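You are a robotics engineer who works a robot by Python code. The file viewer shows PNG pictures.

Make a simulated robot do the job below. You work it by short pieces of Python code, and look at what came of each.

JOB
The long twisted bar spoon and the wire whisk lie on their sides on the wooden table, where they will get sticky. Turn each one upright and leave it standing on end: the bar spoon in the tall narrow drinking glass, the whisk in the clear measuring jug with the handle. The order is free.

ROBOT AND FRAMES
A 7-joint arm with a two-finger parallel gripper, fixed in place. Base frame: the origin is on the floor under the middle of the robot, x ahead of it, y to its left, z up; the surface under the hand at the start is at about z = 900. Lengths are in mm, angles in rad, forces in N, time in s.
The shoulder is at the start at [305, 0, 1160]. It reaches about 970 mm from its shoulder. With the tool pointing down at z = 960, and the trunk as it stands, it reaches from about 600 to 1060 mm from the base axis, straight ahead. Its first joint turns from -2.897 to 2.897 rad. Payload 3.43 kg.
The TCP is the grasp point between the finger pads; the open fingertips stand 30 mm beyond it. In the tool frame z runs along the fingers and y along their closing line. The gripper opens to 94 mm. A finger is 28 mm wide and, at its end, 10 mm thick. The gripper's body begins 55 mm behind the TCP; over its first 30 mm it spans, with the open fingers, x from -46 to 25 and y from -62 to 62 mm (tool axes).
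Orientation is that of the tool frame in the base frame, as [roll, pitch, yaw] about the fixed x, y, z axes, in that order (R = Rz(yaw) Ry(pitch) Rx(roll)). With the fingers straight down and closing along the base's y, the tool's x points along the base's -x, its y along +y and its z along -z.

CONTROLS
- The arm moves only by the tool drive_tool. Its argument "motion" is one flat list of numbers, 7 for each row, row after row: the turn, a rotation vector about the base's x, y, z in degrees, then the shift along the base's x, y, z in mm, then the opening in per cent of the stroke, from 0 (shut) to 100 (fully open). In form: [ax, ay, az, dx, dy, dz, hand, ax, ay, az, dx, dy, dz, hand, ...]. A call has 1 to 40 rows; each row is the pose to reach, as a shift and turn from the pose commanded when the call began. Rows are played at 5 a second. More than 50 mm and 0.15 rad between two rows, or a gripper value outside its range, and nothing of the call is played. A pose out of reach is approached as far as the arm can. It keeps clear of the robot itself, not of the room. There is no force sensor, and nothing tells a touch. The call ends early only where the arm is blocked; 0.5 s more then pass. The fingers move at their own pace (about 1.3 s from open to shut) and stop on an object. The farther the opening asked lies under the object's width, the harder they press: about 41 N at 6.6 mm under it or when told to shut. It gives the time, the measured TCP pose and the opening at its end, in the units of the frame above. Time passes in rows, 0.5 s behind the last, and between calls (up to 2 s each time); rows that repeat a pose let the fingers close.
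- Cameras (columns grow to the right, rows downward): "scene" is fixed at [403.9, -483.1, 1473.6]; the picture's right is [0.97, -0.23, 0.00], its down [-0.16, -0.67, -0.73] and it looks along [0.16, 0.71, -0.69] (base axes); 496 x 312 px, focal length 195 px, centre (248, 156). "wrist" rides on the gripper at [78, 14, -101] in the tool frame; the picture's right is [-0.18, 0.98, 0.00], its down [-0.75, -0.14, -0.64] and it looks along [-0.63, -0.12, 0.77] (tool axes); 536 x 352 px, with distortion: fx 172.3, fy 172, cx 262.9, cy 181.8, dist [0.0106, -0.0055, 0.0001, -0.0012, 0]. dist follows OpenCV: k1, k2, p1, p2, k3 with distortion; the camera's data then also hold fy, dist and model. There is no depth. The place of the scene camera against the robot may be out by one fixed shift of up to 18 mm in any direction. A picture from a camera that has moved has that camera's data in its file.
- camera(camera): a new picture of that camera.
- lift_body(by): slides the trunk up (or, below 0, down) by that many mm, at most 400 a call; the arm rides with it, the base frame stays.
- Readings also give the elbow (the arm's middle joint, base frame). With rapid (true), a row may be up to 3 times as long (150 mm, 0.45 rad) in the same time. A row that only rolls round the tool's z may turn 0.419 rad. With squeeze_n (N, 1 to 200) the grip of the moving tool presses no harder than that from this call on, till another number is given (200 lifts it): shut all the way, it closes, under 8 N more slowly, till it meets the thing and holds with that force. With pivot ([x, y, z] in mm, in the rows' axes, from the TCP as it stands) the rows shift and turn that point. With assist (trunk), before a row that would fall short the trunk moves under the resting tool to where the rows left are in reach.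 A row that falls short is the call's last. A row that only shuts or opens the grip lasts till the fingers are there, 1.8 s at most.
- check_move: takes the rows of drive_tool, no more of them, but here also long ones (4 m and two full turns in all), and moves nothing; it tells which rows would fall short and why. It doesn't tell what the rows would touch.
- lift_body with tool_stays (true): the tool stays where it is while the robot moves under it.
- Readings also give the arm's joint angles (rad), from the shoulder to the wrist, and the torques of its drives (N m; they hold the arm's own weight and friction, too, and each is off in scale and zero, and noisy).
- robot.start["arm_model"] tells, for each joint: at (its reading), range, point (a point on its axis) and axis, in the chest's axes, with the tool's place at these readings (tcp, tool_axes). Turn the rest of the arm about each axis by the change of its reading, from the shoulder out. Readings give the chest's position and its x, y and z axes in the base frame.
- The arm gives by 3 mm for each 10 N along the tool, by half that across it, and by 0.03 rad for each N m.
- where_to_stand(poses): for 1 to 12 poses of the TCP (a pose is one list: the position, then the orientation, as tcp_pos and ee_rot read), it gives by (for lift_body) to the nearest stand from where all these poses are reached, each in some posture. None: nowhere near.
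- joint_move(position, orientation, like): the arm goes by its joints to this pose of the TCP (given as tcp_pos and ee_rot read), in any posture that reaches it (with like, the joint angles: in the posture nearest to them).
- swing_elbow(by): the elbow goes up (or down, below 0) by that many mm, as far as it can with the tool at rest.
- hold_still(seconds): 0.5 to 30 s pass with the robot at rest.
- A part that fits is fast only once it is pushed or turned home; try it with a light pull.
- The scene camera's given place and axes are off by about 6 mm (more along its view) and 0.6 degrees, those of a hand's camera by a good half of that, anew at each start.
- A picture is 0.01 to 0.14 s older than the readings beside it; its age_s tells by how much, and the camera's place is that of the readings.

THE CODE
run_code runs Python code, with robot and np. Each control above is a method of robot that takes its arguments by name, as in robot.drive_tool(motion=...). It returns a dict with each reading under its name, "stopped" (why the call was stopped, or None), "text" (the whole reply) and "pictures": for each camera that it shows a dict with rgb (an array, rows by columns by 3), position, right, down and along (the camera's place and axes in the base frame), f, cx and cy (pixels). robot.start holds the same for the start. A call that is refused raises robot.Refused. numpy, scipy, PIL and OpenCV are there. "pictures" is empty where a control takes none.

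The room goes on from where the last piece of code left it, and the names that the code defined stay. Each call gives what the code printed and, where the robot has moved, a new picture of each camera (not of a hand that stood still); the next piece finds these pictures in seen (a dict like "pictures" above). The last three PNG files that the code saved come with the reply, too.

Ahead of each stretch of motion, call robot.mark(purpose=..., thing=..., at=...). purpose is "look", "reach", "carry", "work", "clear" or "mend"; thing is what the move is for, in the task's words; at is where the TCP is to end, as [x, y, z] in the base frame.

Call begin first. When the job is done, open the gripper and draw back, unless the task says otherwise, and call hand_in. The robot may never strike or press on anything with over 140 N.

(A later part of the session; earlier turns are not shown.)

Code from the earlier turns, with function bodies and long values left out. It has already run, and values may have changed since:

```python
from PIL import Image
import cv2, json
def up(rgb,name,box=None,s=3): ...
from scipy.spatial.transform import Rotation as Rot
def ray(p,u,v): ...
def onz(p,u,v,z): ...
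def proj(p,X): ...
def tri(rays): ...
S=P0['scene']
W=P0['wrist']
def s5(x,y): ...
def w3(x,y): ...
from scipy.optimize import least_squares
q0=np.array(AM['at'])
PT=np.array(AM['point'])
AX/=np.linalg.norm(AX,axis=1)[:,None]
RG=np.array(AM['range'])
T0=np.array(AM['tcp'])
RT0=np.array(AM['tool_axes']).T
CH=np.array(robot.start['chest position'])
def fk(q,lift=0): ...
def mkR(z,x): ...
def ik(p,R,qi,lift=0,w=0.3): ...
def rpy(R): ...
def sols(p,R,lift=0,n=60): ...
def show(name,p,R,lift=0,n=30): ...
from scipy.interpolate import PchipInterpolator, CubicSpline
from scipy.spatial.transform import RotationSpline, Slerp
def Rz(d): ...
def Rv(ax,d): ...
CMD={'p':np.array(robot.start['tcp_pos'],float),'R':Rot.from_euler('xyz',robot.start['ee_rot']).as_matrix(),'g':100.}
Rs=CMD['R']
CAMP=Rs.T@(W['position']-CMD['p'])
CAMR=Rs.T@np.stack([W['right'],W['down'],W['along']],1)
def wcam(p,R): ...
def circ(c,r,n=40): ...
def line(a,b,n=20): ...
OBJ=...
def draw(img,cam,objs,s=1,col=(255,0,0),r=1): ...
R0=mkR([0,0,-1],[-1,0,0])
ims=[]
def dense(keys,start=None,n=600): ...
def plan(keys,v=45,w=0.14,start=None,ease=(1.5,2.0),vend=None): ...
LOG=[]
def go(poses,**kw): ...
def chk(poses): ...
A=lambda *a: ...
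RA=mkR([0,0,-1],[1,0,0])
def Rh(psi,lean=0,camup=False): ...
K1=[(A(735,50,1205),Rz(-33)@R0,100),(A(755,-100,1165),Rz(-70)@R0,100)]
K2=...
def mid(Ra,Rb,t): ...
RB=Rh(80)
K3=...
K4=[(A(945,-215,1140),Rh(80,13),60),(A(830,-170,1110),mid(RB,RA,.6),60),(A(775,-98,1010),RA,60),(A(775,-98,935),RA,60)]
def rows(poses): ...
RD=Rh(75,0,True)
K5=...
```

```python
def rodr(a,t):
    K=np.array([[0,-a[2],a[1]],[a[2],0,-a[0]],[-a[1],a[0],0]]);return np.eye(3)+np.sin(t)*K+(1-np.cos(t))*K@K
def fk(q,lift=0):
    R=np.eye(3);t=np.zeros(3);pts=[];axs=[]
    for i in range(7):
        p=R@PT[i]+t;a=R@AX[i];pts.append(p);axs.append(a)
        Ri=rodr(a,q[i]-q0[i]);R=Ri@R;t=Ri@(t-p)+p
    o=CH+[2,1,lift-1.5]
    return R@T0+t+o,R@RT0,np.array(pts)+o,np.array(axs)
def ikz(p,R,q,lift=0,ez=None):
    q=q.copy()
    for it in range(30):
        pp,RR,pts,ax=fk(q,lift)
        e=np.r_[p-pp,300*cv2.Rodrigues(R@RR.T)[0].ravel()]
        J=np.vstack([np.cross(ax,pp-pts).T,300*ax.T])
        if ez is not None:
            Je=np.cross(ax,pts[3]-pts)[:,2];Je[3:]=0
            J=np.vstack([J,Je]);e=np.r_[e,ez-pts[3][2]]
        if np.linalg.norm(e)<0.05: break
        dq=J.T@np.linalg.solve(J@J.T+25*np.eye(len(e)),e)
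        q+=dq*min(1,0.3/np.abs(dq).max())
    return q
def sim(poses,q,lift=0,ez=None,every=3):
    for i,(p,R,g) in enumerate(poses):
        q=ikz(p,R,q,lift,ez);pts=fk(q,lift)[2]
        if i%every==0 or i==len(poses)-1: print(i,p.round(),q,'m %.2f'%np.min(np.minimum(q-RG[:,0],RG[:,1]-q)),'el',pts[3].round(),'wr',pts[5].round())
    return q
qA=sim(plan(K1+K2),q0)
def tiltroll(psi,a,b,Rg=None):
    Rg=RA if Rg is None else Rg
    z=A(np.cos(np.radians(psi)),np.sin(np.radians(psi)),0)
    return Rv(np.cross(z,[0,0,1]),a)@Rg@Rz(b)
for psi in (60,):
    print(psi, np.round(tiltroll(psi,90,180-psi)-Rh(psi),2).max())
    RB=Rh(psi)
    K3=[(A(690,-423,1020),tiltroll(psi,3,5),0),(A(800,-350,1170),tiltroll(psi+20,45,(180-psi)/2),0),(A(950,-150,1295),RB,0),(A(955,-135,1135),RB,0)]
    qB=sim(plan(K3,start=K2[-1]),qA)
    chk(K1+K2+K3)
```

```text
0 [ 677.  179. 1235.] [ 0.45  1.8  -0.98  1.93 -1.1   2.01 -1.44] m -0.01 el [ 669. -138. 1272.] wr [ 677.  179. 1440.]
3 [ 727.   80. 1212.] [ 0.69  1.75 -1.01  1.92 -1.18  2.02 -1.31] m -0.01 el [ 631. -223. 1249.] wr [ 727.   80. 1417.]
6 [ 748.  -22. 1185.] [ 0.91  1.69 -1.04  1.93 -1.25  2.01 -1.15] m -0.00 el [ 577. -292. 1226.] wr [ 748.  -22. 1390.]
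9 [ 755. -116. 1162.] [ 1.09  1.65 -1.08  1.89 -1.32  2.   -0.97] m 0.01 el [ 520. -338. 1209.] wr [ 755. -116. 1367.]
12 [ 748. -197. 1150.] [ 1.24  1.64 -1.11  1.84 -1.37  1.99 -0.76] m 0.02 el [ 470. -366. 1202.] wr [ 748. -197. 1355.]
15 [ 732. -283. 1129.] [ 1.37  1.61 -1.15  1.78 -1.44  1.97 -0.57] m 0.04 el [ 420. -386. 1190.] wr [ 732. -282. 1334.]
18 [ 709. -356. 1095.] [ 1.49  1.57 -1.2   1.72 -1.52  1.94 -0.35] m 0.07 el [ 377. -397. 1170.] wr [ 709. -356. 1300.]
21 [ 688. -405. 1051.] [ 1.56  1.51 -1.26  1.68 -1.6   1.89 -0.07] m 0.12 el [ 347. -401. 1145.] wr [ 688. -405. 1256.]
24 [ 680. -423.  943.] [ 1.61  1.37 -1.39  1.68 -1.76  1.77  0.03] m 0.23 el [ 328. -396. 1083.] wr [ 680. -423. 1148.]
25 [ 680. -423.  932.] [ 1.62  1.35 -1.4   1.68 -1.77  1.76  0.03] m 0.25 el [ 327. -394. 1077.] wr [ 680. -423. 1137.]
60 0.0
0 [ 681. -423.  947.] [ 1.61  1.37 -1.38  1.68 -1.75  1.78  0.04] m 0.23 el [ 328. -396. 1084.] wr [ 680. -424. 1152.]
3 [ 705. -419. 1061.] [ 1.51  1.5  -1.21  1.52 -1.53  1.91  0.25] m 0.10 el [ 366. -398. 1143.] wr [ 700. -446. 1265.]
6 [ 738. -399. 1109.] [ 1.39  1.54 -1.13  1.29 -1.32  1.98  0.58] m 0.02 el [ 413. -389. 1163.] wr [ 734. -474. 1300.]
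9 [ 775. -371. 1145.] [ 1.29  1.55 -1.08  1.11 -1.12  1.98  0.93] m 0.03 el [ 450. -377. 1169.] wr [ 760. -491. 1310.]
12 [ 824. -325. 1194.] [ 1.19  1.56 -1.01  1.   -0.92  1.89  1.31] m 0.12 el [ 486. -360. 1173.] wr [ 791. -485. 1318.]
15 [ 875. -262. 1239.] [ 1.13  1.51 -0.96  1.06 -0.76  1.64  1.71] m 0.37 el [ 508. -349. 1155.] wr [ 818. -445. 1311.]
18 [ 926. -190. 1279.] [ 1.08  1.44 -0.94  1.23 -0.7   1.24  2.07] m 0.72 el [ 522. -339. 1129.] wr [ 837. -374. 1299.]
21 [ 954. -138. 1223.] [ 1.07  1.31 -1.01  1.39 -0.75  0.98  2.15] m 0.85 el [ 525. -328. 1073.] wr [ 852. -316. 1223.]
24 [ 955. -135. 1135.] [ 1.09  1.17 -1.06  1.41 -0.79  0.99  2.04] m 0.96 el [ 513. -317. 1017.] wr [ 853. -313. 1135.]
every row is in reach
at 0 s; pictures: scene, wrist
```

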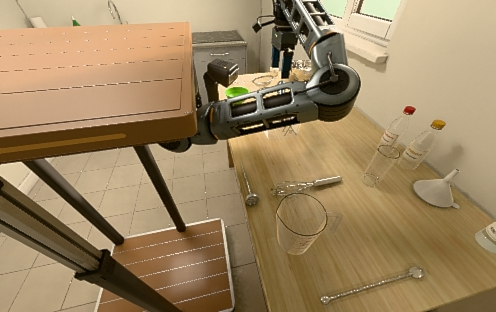

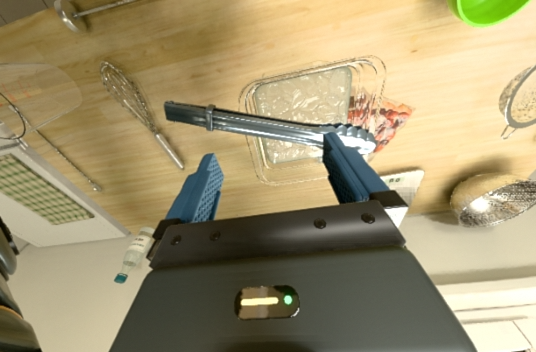

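```python
L=170
psi=60;RB=Rh(psi)
st=(A(680,-423,932+L),RA,0)
K3=[(A(810,-330,1210),tiltroll(psi+20,45,(180-psi)/2),0),(A(950,-150,1295),RB,0),(A(955,-135,1135),RB,0),(A(970,-110,1125),Rh(psi,13),0)]
qB=sim(plan(K3,start=st),qA,L)
print()
K4=[(A(925,-185,1140),Rh(psi,13),60),(A(830,-170,1110),tiltroll(psi+20,40,55),60),(A(775,-98,1010),RA,60),(A(775,-98,935),RA,60)]
qC=sim(plan(K4,start=K3[-1]),qB,L)
print()
pd=70;RD=Rh(pd,0,True)
K5=[(A(770,-98,1030),RA,0),(A(690,-150,1220),mid(RA,RD,.55),0),(A(589,-275,1290),RD,0),(A(589,-275,1130),RD,0),(A(603,-222,1100),Rh(pd,20,True),0),(A(580,-310,1140),Rh(pd,20,True),100)]
qD=sim(plan(K5,start=K4[-1]),qC,L)
```

```text
0 [ 684. -422. 1106.] [ 1.6   1.35 -1.39  1.66 -1.75  1.77  0.06] m 0.23 el [ 332. -394. 1248.] wr [ 685. -427. 1311.]
3 [ 718. -404. 1137.] [ 1.49  1.36 -1.28  1.47 -1.56  1.85  0.36] m 0.15 el [ 377. -390. 1254.] wr [ 721. -456. 1336.]
6 [ 758. -375. 1171.] [ 1.38  1.36 -1.19  1.31 -1.37  1.88  0.71] m 0.13 el [ 418. -381. 1257.] wr [ 752. -473. 1351.]
9 [ 808. -332. 1208.] [ 1.27  1.34 -1.1   1.19 -1.17  1.83  1.07] m 0.18 el [ 455. -367. 1254.] wr [ 783. -473. 1355.]
12 [ 859. -276. 1243.] [ 1.19  1.29 -1.03  1.16 -0.99  1.69  1.43] m 0.32 el [ 485. -350. 1236.] wr [ 814. -450. 1341.]
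15 [ 906. -216. 1271.] [ 1.13  1.2  -0.98  1.25 -0.89  1.42  1.77] m 0.59 el [ 499. -331. 1202.] wr [ 833. -402. 1316.]
18 [ 951. -147. 1282.] [ 1.07  1.09 -0.99  1.39 -0.88  1.06  2.04] m 0.95 el [ 511. -305. 1161.] wr [ 849. -324. 1282.]
21 [ 954. -138. 1149.] [ 1.06  0.92 -1.04  1.29 -0.91  1.11  1.82] m 0.90 el [ 499. -271. 1098.] wr [ 851. -316. 1149.]
24 [ 970. -110. 1125.] [ 1.04  1.   -1.15  1.31 -1.06  1.05  1.94] m 0.96 el [ 514. -281. 1125.] wr [ 870. -283. 1171.]

0 [ 963. -123. 1128.] [ 1.06  1.01 -1.15  1.31 -1.05  1.07  1.94] m 0.94 el [ 507. -286. 1126.] wr [ 863. -296. 1174.]
3 [ 893. -184. 1137.] [ 1.24  1.02 -1.16  1.41 -1.05  1.25  1.85] m 0.76 el [ 455. -318. 1129.] wr [ 806. -359. 1197.]
6 [ 864. -180. 1129.] [ 1.25  1.09 -1.2   1.45 -1.14  1.4   1.61] m 0.61 el [ 457. -331. 1153.] wr [ 808. -350. 1228.]
9 [ 843. -174. 1118.] [ 1.25  1.16 -1.25  1.53 -1.26  1.49  1.38] m 0.51 el [ 460. -341. 1176.] wr [ 810. -321. 1257.]
12 [ 818. -162. 1101.] [ 1.25  1.21 -1.33  1.66 -1.4   1.56  1.18] m 0.45 el [ 462. -348. 1195.] wr [ 805. -274. 1273.]
15 [ 798. -137. 1083.] [ 1.22  1.27 -1.43  1.79 -1.54  1.61  1.01] m 0.40 el [ 476. -348. 1215.] wr [ 800. -205. 1276.]
18 [ 781. -109. 1051.] [ 1.16  1.32 -1.56  1.92 -1.73  1.62  0.87] m 0.38 el [ 497. -341. 1228.] wr [ 784. -127. 1255.]
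21 [775. -98. 946.] [ 1.14  1.22 -1.75  1.89 -1.96  1.52  0.79] m 0.49 el [ 498. -325. 1184.] wr [ 775.  -98. 1151.]
22 [775. -98. 935.] [ 1.14  1.21 -1.76  1.87 -1.97  1.51  0.78] m 0.50 el [ 497. -323. 1179.] wr [ 775.  -98. 1140.]

0 [775. -98. 950.] [ 1.14  1.23 -1.74  1.89 -1.95  1.52  0.79] m 0.48 el [ 498. -325. 1186.] wr [ 775.  -98. 1155.]
3 [ 762. -101. 1076.] [ 1.19  1.36 -1.55  2.06 -1.76  1.63  0.82] m 0.37 el [ 489. -350. 1245.] wr [ 752. -108. 1281.]
6 [ 734. -117. 1153.] [ 1.43  1.31 -1.37  2.23 -1.67  1.48  0.52] m 0.33 el [ 401. -380. 1231.] wr [ 673. -172. 1340.]
9 [ 705. -139. 1201.] [ 1.63  1.16 -1.23  2.28 -1.49  1.35  0.12] m 0.29 el [ 323. -374. 1177.] wr [ 610. -244. 1349.]
12 [ 662. -180. 1245.] [ 1.77  0.98 -1.09  2.2  -1.16  1.37 -0.34] m 0.37 el [ 274. -344. 1119.] wr [ 559. -331. 1338.]
15 [ 613. -242. 1277.] [ 1.79  0.86 -0.95  1.99 -0.81  1.55 -0.73] m 0.46 el [ 266. -318. 1083.] wr [ 527. -425. 1307.]
18 [ 589. -275. 1223.] [ 1.81  0.73 -0.94  1.83 -0.74  1.74 -0.95] m 0.27 el [ 269. -283. 1043.] wr [ 519. -468. 1223.]
21 [ 594. -258. 1114.] [ 1.88  0.59 -1.05  1.8  -0.98  1.87 -1.11] m 0.14 el [ 267. -237. 1003.] wr [ 524. -449. 1137.]
24 [ 590. -271. 1122.] [ 1.87  0.7  -1.05  1.85 -1.08  1.89 -1.09] m 0.12 el [ 259. -270. 1032.] wr [ 524. -452. 1192.]
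26 [ 580. -310. 1140.] [ 1.85  0.78 -1.    1.75 -1.03  1.93 -1.12] m 0.08 el [ 257. -294. 1056.] wr [ 514. -491. 1210.]
at 0 s; pictures: none, as the robot has not moved
```

```python
robot.mark(purpose="reach",thing="bar spoon",at=[680,-423,932])
r=go(plan(K1))
print(r['pictures'].keys())
W1=robot.camera(camera='wrist')['pictures']['wrist'];S1=robot.camera(camera='scene')['pictures']['scene']
up(W1['rgb'],'w.png',s=3)
```

```text
time: 3.4
tcp_pos: [753.2, -99.4, 1167.1]
ee_rot: [3.14, 0.001, 1.919]
finger_gap: 94.2
joint angles: [1.148, 1.843, -1.223, 1.909, -1.192, 1.791, -1.068]
joint torques: [2.73, 18.16, 5.39, -5.11, 0.12, -0.25, -0.16]
elbow: [493.4, -336.9, 1280.8]
joints allow a turn about the tool's z of: [1.222, -1.92]
trunk travel left (down, up): [-275.0, 215.0]
chest position: [306.9, -1.4, 1158.4]
chest axes: [[1.0, 0.0, -0.0015], [0.0, 1.0, 0.0004], [0.0015, -0.0004, 1.0]]
err [-1.8  0.6  2.1] [-0.02 -0.11 -0.05] stopped None rows 11
dict_keys([])
at 3 s; pictures: scene, wrist, w.png
```

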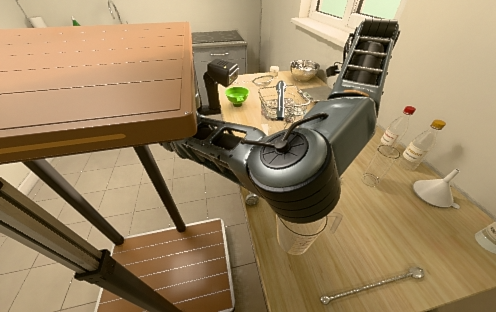

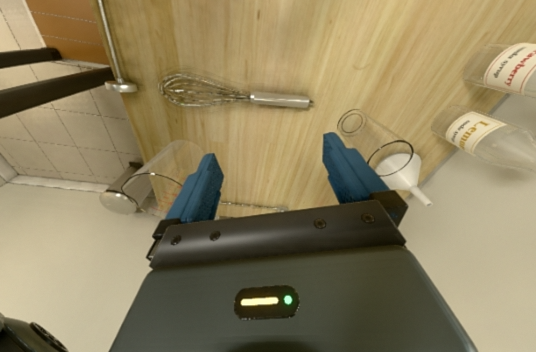

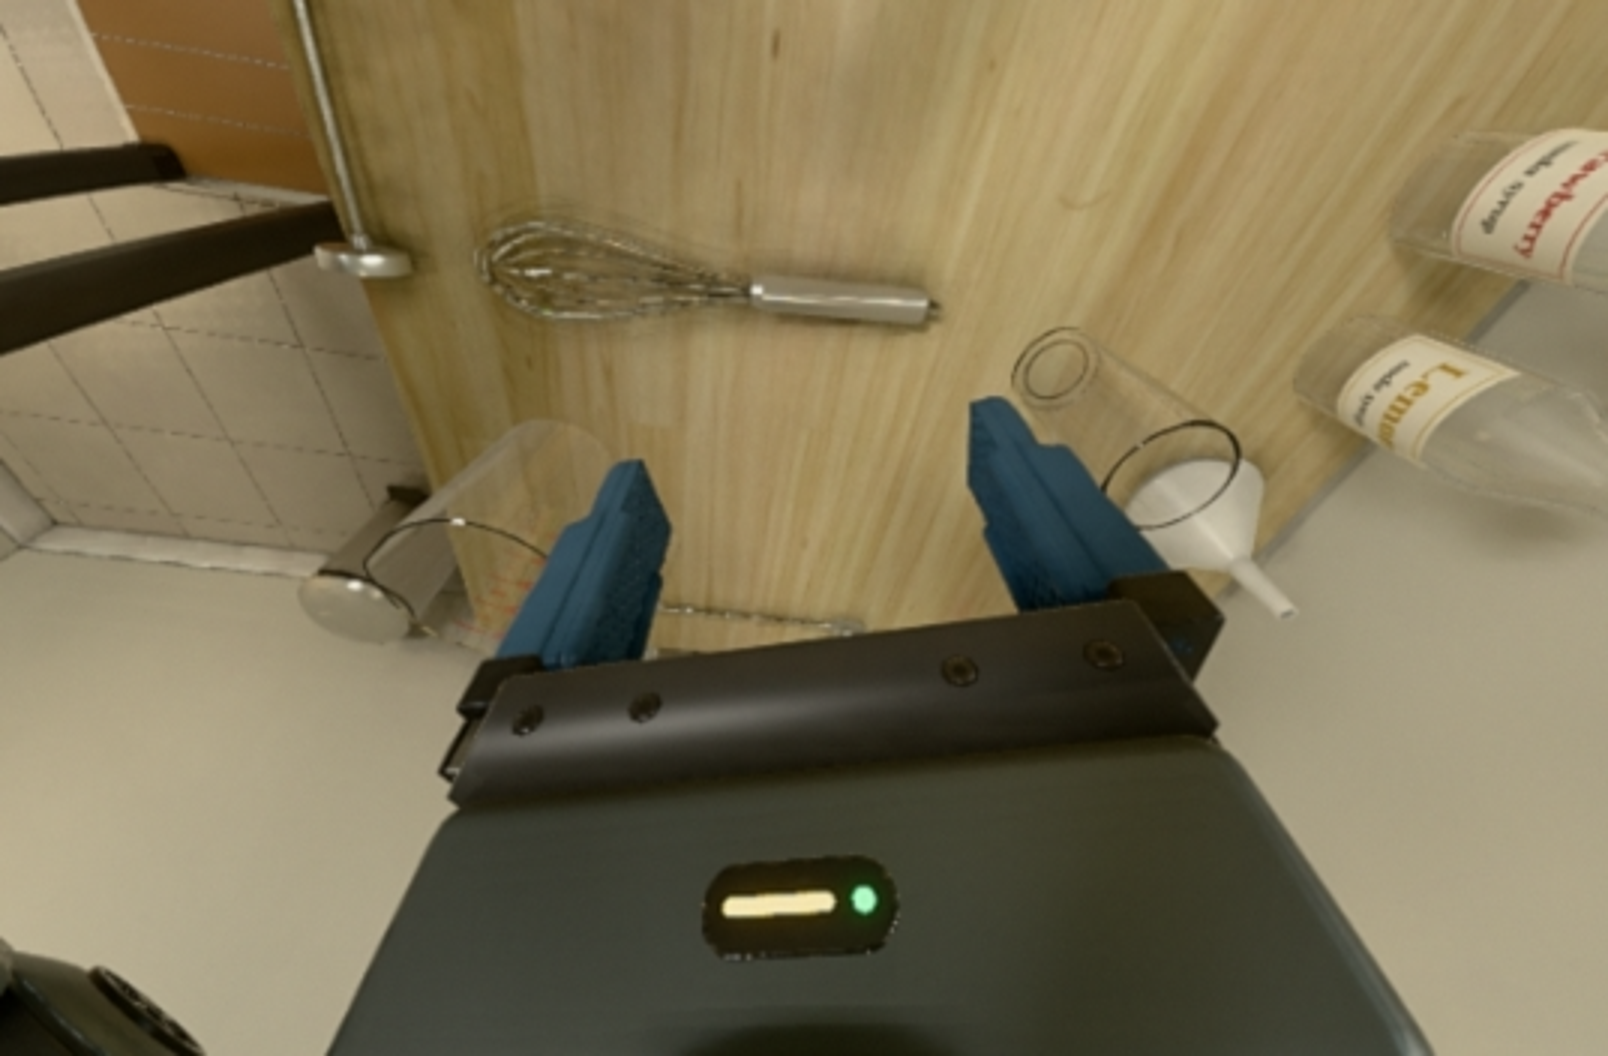

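```python
print({k:v for k,v in W1.items() if k!='rgb'}); print(seen['wrist']['position'])
def zoom(p,box,s,name,objs=None,grid=10):
    im=Image.fromarray(np.asarray(p['rgb']).astype(np.uint8)).crop(box)
    im=np.array(im.resize((im.width*s,im.height*s),Image.BICUBIC))
    if objs:
        for o in objs:
            for u,v in proj(p,o):
                x,y=(u-box[0]+.5)*s-.5,(v-box[1]+.5)*s-.5
                if abs(x)<5000 and abs(y)<5000: cv2.circle(im,(int(round(x)),int(round(y))),2,(255,0,0),-1)
    Image.fromarray(im).save(name)
def zp(box,s): return lambda x,y:(box[0]+(x+.5)/s-.5,box[1]+(y+.5)/s-.5)
zoom(W1,(325,95,435,195),10,'a.png')
zoom(W1,(95,55,325,125),7,'b.png')
zoom(W1,(95,125,305,230),7,'c.png')
```

```text
{'position': array([ 741. ,  -22.4, 1267.5]), 'right': array([0.99, 0.16, 0.  ]), 'down': array([ 0.12, -0.76,  0.64]), 'along': array([ 0.11, -0.63, -0.77]), 'f': 172.3, 'cx': 262.9, 'cy': 181.8, 'fy': 172.0, 'dist': array([ 0.01, -0.01,  0.  , -0.  ,  0.  ]), 'model': 'radial', 'age_s': 0.018}
[ 741.   -22.4 1267.5]
at 3 s; pictures: a.png, b.png, c.png
```

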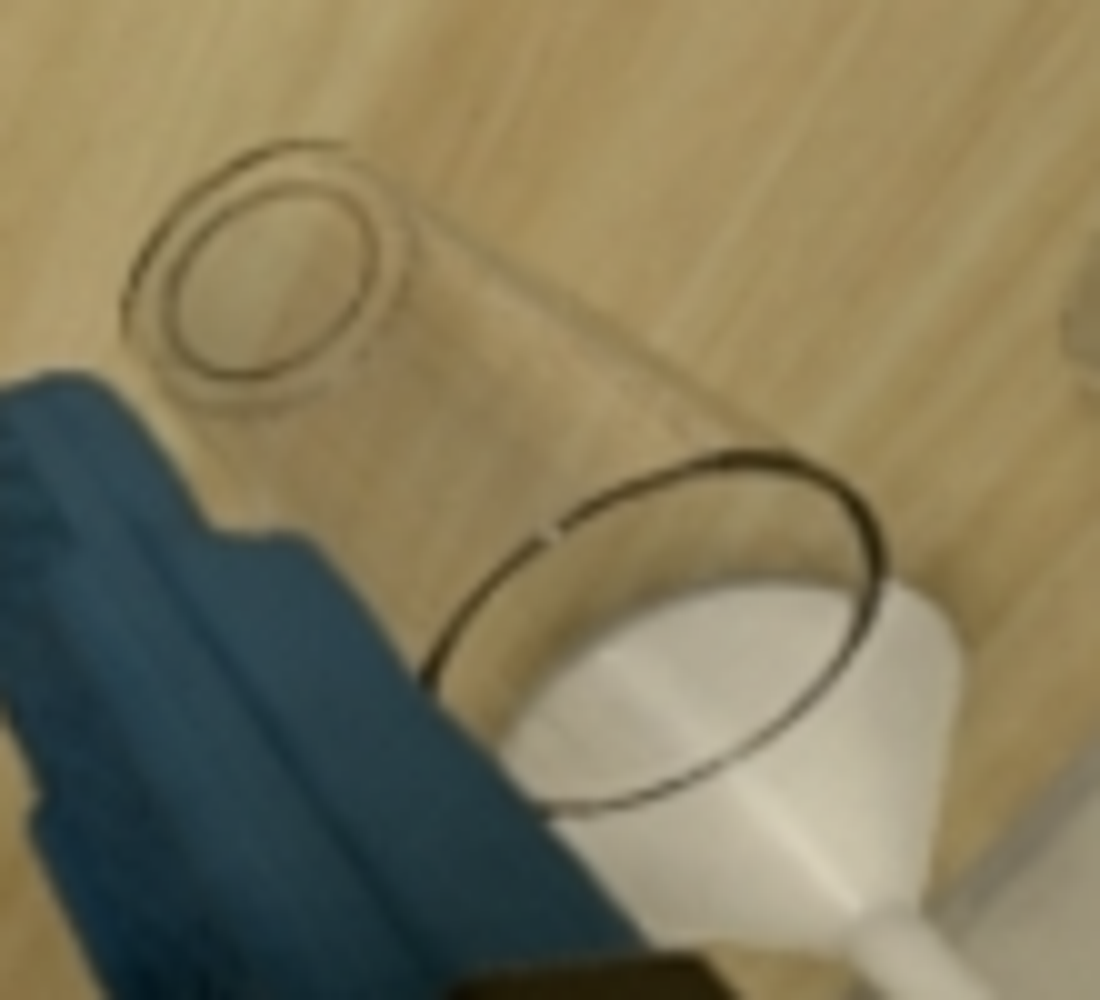

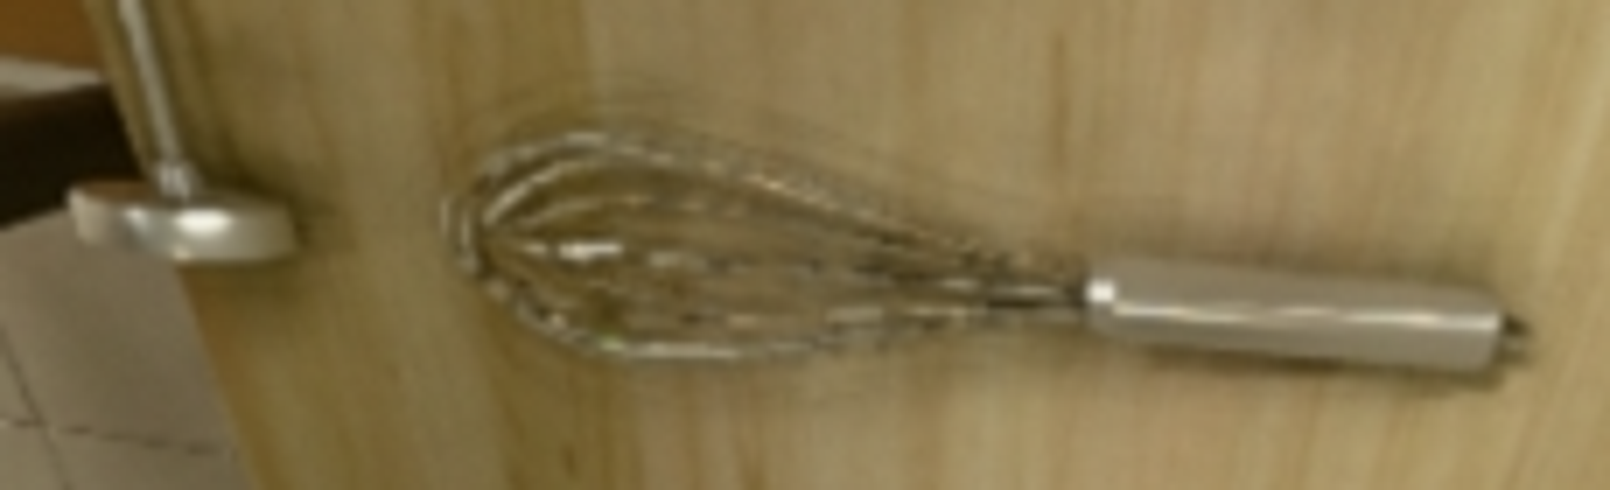

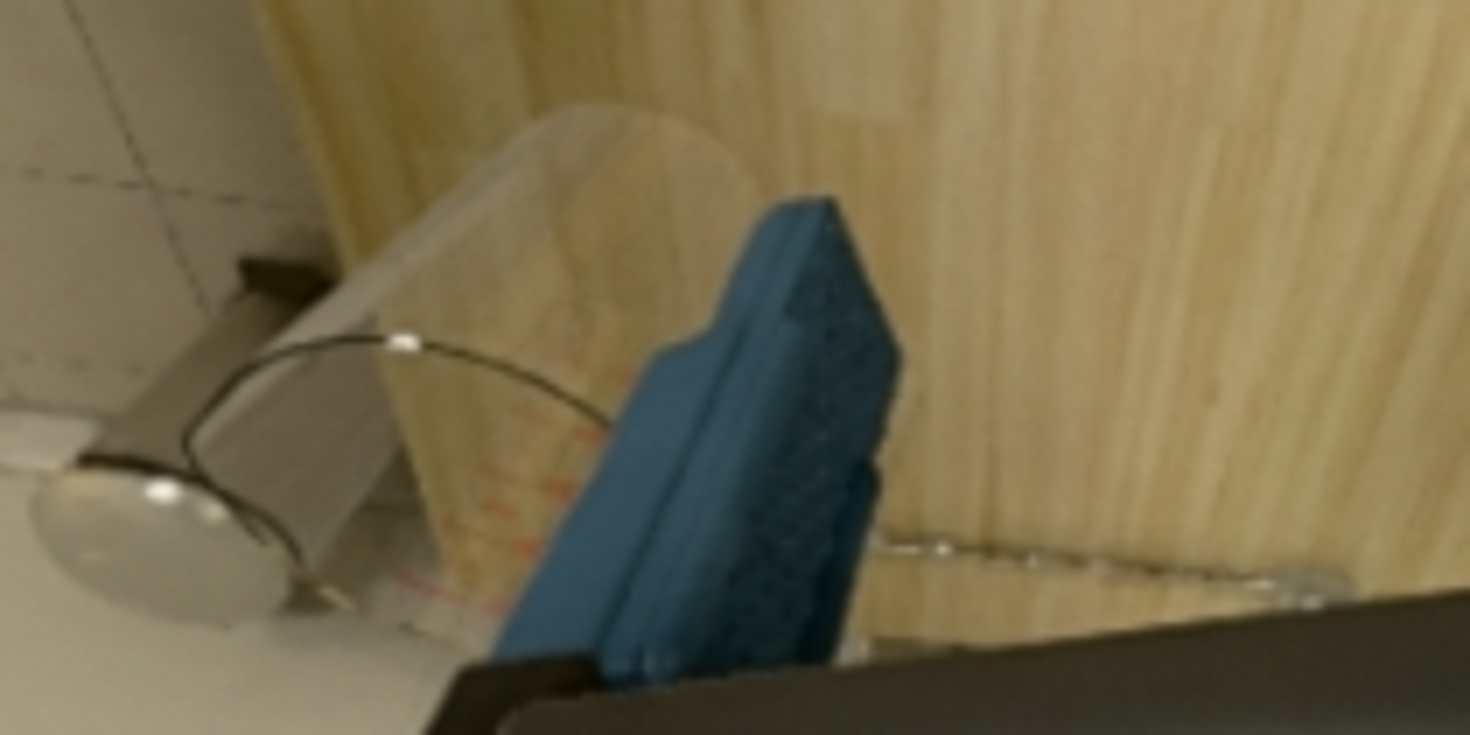

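```python
za=zp((325,95),10);zb=zp((95,55),7);zc=zp((95,125),7)
sa=zp((260,160),10);sb=zp((350,95),10);sc=zp((310,250),10)
G_rim={'W1':[za(*a) for a in [(428,682),(460,622),(505,572),(600,505),(680,470),(750,459),(820,474),(865,520),(879,570),(862,630),(820,692),(760,745),(690,785),(620,806),(560,810)]],
       'S':[sb(*a) for a in [(281,543),(300,514),(350,505),(410,514),(460,542),(495,585),(490,620),(455,634),(400,627),(345,607),(300,575)]]}
G_in={'W1':[za(*a) for a in [(170,310),(190,248),(240,205),(300,187),(355,203),(373,250),(355,310),(300,362),(240,378),(190,360)]]}
G_base={'W1':[za(*a) for a in [(127,320),(145,258),(190,200),(250,160),(300,146),(340,148)]],'S':[sb(*a) for a in [(122,850),(150,893),(200,914),(245,912)]]}
J_rim={'W1':[zc(*a) for a in [(240,375),(290,350),(350,339),(403,342),(470,357),(540,385),(605,422)]],
       'S':[sa(*a) for a in [(265,365),(320,340),(390,332),(470,347),(550,385),(615,445),(660,520),(673,590),(655,665),(610,718),(550,745),(480,756),(410,748),(340,722),(280,680)]],
       'W0':[w3(*a) for a in [(5,283),(40,320),(66,360),(73,392),(55,411),(10,414)]]}
J_base={'W1':[zc(*a) for a in [(560,108),(600,102),(650,110),(700,133),(740,168)]],'S':[sa(*a) for a in [(280,930),(330,947),(380,950),(420,940)]],'W0':[w3(*a) for a in [(190,215),(225,250),(245,290),(238,320)]]}
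CAM={'S':S,'W0':W,'W1':W1}
def cres(obs,c,z,r,CAM=CAM):
    out=[]
    for k,pts in obs.items():
        for u,v in pts:
            X=onz(CAM[k],u,v,z);out.append(np.hypot(*(X[:2]-c))-r)
    return np.array(out)
def cfit(obs,x0,z=None,CAM=CAM):
    if z is None:
        r=least_squares(lambda x:cres(obs,x[:2],x[2],x[3],CAM),x0)
    else: r=least_squares(lambda x:cres(obs,x[:2],z,x[2],CAM),[x0[0],x0[1],x0[3]])
    return r.x,np.sqrt(np.mean(r.fun**2))
print('glass rim',cfit(G_rim,[960,-125,1045,30]))
for z in (1035,1045,1055):
    for k in G_rim: print(z,k,cfit({k:G_rim[k]},[960,-125,0,30],z))
for z in (900,910,920): print(z,'in',cfit(G_in,[960,-125,0,25],z),'base',cfit({'W1':G_base['W1']},[960,-125,0,25],z))
print('jug rim',cfit(J_rim,[589,-275,1045,55]))
print('jug base',cfit(J_base,[589,-275,1045,45],900))
for n,a,b,c in [('hend',s5(603,443),w3(546,503),zb(1497,333)),('hstart',s5(473,466),w3(473,402),zb(1092,297)),('tip',s5(257,510),w3(308,187),zb(448,225))]:
    print(n,tri([ray(W,*b),ray(W1,*c)]),tri([ray(S,*a),ray(W1,*c)]))
```

```text
glass rim (array([ 948.87, -128.87, 1052.44,   30.52]), np.float64(1.7672831975272154))
1035 W1 (array([ 963.89, -137.16,   32.57]), np.float64(0.45058486668783804))
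1035 S (array([ 974.17, -114.87,   32.52]), np.float64(0.7182288879003692))
1045 W1 (array([ 954.3 , -132.23,   31.16]), np.float64(0.43120487242170036))
1045 S (array([ 961.17, -123.27,   31.78]), np.float64(0.7018534002601751))
1055 W1 (array([ 944.72, -127.29,   29.76]), np.float64(0.4118248781555444))
1055 S (array([ 948.17, -131.66,   31.04]), np.float64(0.6854779126199139))
900 in (array([ 954.21, -131.76,   21.03]), np.float64(0.20745742969029352)) base (array([ 954.36, -132.28,   29.72]), np.float64(0.105529441696861))
910 in (array([ 948.41, -128.78,   20.46]), np.float64(0.20181232956268116)) base (array([ 948.55, -129.29,   28.91]), np.float64(0.1026578922629574))
920 in (array([ 942.61, -125.81,   19.89]), np.float64(0.1961672294350401)) base (array([ 942.75, -126.3 ,   28.1 ]), np.float64(0.09978634282902314))
jug rim (array([ 591.8 , -268.56, 1045.35,   56.2 ]), np.float64(3.1508356244924047))
jug base (array([ 592.04, -270.12,   44.33]), np.float64(3.4531383639751647))
hend (array([ 854.04, -107.56,  886.87]), [2.620479260655487, 2.620479260655579]) (array([ 843.72, -102.55,  915.33]), [0.2699556957710583, 0.26995569577081563])
hstart (array([ 734.79, -114.8 ,  893.9 ]), [3.1256409291418303, 3.125640929141784]) (array([ 733.01, -108.48,  926.58]), [0.08186151595946177, 0.08186151595953173])
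tip (array([ 569.38, -119.49,  917.32]), [2.199422043899375, 2.1994220438994883]) (array([ 571.76, -115.53,  931.1 ]), [2.9428502170066193, 2.942850217006563])
at 3 s; pictures: none, as the robot has not moved
```

```python
K2=[(A(748,-225,1148),Rz(-107)@R0,85),(A(718,-355,1105),Rz(-146)@R0,65),(A(680,-425,995),RA,45)]
r=go(plan(K2))
W2=robot.camera(camera='wrist')['pictures']['wrist'];S2=robot.camera(camera='scene')['pictures']['scene']
up(W2['rgb'],'w.png',s=3);print(W2['position'])
```

```text
time: 7.5
tcp_pos: [677.0, -426.1, 995.3]
ee_rot: [3.14, 0.006, -0.003]
finger_gap: 46.2
joint angles: [1.635, 1.691, -1.585, 1.682, -1.456, 1.548, 0.049]
joint torques: [2.57, 21.41, 5.64, -2.42, 0.12, -0.29, -0.11]
elbow: [317.0, -401.3, 1207.3]
joints allow a turn about the tool's z of: [2.967, -2.967]
trunk travel left (down, up): [-275.0, 215.0]
chest position: [307.1, -0.1, 1158.5]
chest axes: [[1.0, -0.0001, -0.0013], [0.0001, 1.0, 0.0009], [0.0013, -0.0009, 1.0]]
err [-3.  -1.1  0.3] [-0.09  0.34 -0.17] stopped None rows 16
[ 755.8 -439.9 1096.2]
at 7 s; pictures: scene, wrist, w.png
```

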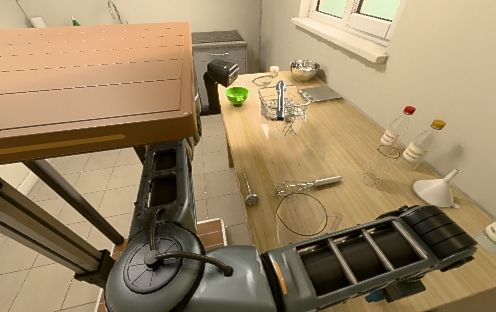

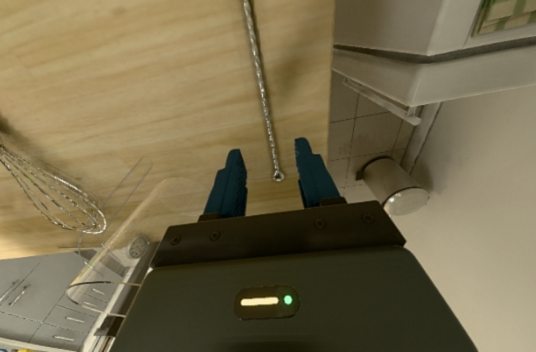

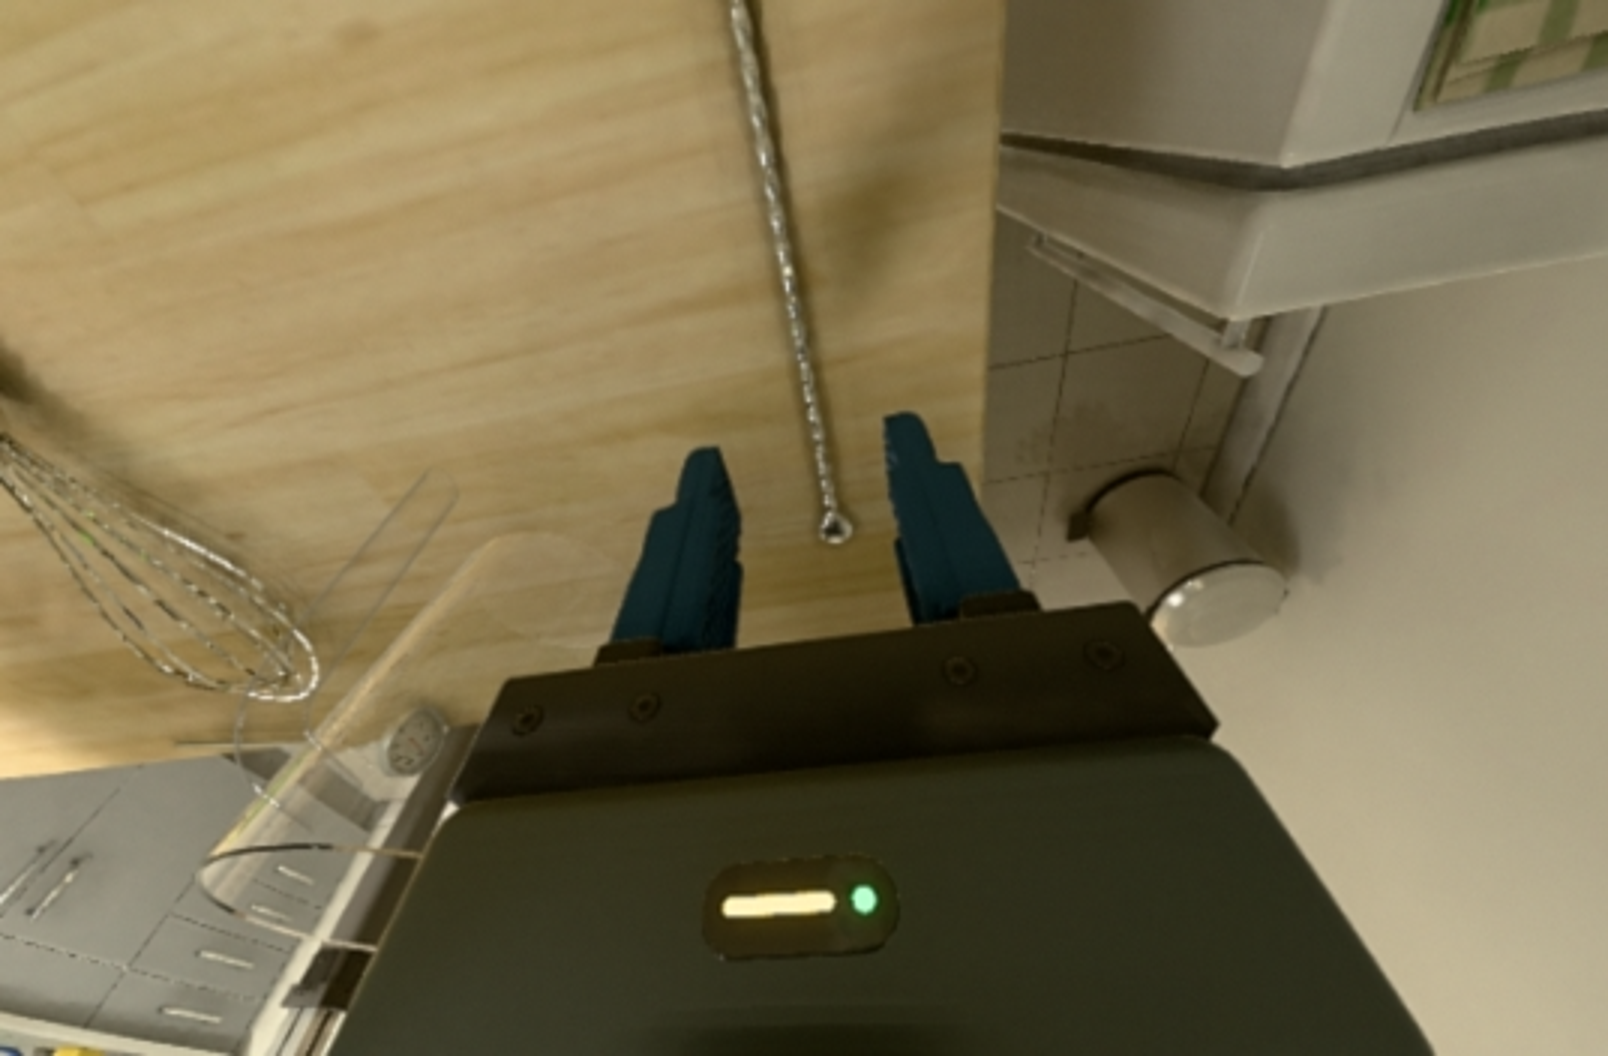

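```python
CAM['W2']=W2;CAM['S2']=S2
def ortho(p,z,x0=460,x1=1060,y0=-510,y1=150,res=1.0):
    xs=np.arange(x0,x1,res);ys=np.arange(y1,y0,-res)
    X,Y=np.meshgrid(xs,ys);P=np.stack([X.ravel(),Y.ravel(),np.full(X.size,float(z))],1)
    uv=fproj(p,P).astype(np.float32)
    return cv2.remap(np.asarray(p['rgb']).astype(np.uint8),uv[:,0].reshape(X.shape),uv[:,1].reshape(X.shape),cv2.INTER_CUBIC)
def fproj(p,P):
    X=np.atleast_2d(P)-p['position'];z=X@p['along'];z=np.where(z<1,1e-3,z)
    x=np.clip(X@p['right']/z,-2.2,2.2);y=np.clip(X@p['down']/z,-1.6,1.6)
    if 'dist' in p:
        k1,k2,p1,p2,_=p['dist'];r2=x*x+y*y;k=1+k1*r2+k2*r2*r2
        x,y=x*k+2*p1*x*y+p2*(r2+2*x*x),y*k+p1*(r2+2*y*y)+2*p2*x*y
    return np.stack([p['f']*x+p['cx'],p.get('fy',p['f'])*y+p['cy']],1)
O={k:ortho(CAM[k],900) for k in ('S','W0','W1','W2')}
Image.fromarray(np.vstack([np.hstack([O['S'],O['W0']]),np.hstack([O['W1'],O['W2']])])).save('a.png')
zoom(W2,(215,120,345,225),10,'b.png')
zoom(W1,(190,120,360,225),8,'c.png')
```

```text
at 7 s; pictures: a.png, b.png, c.png
```

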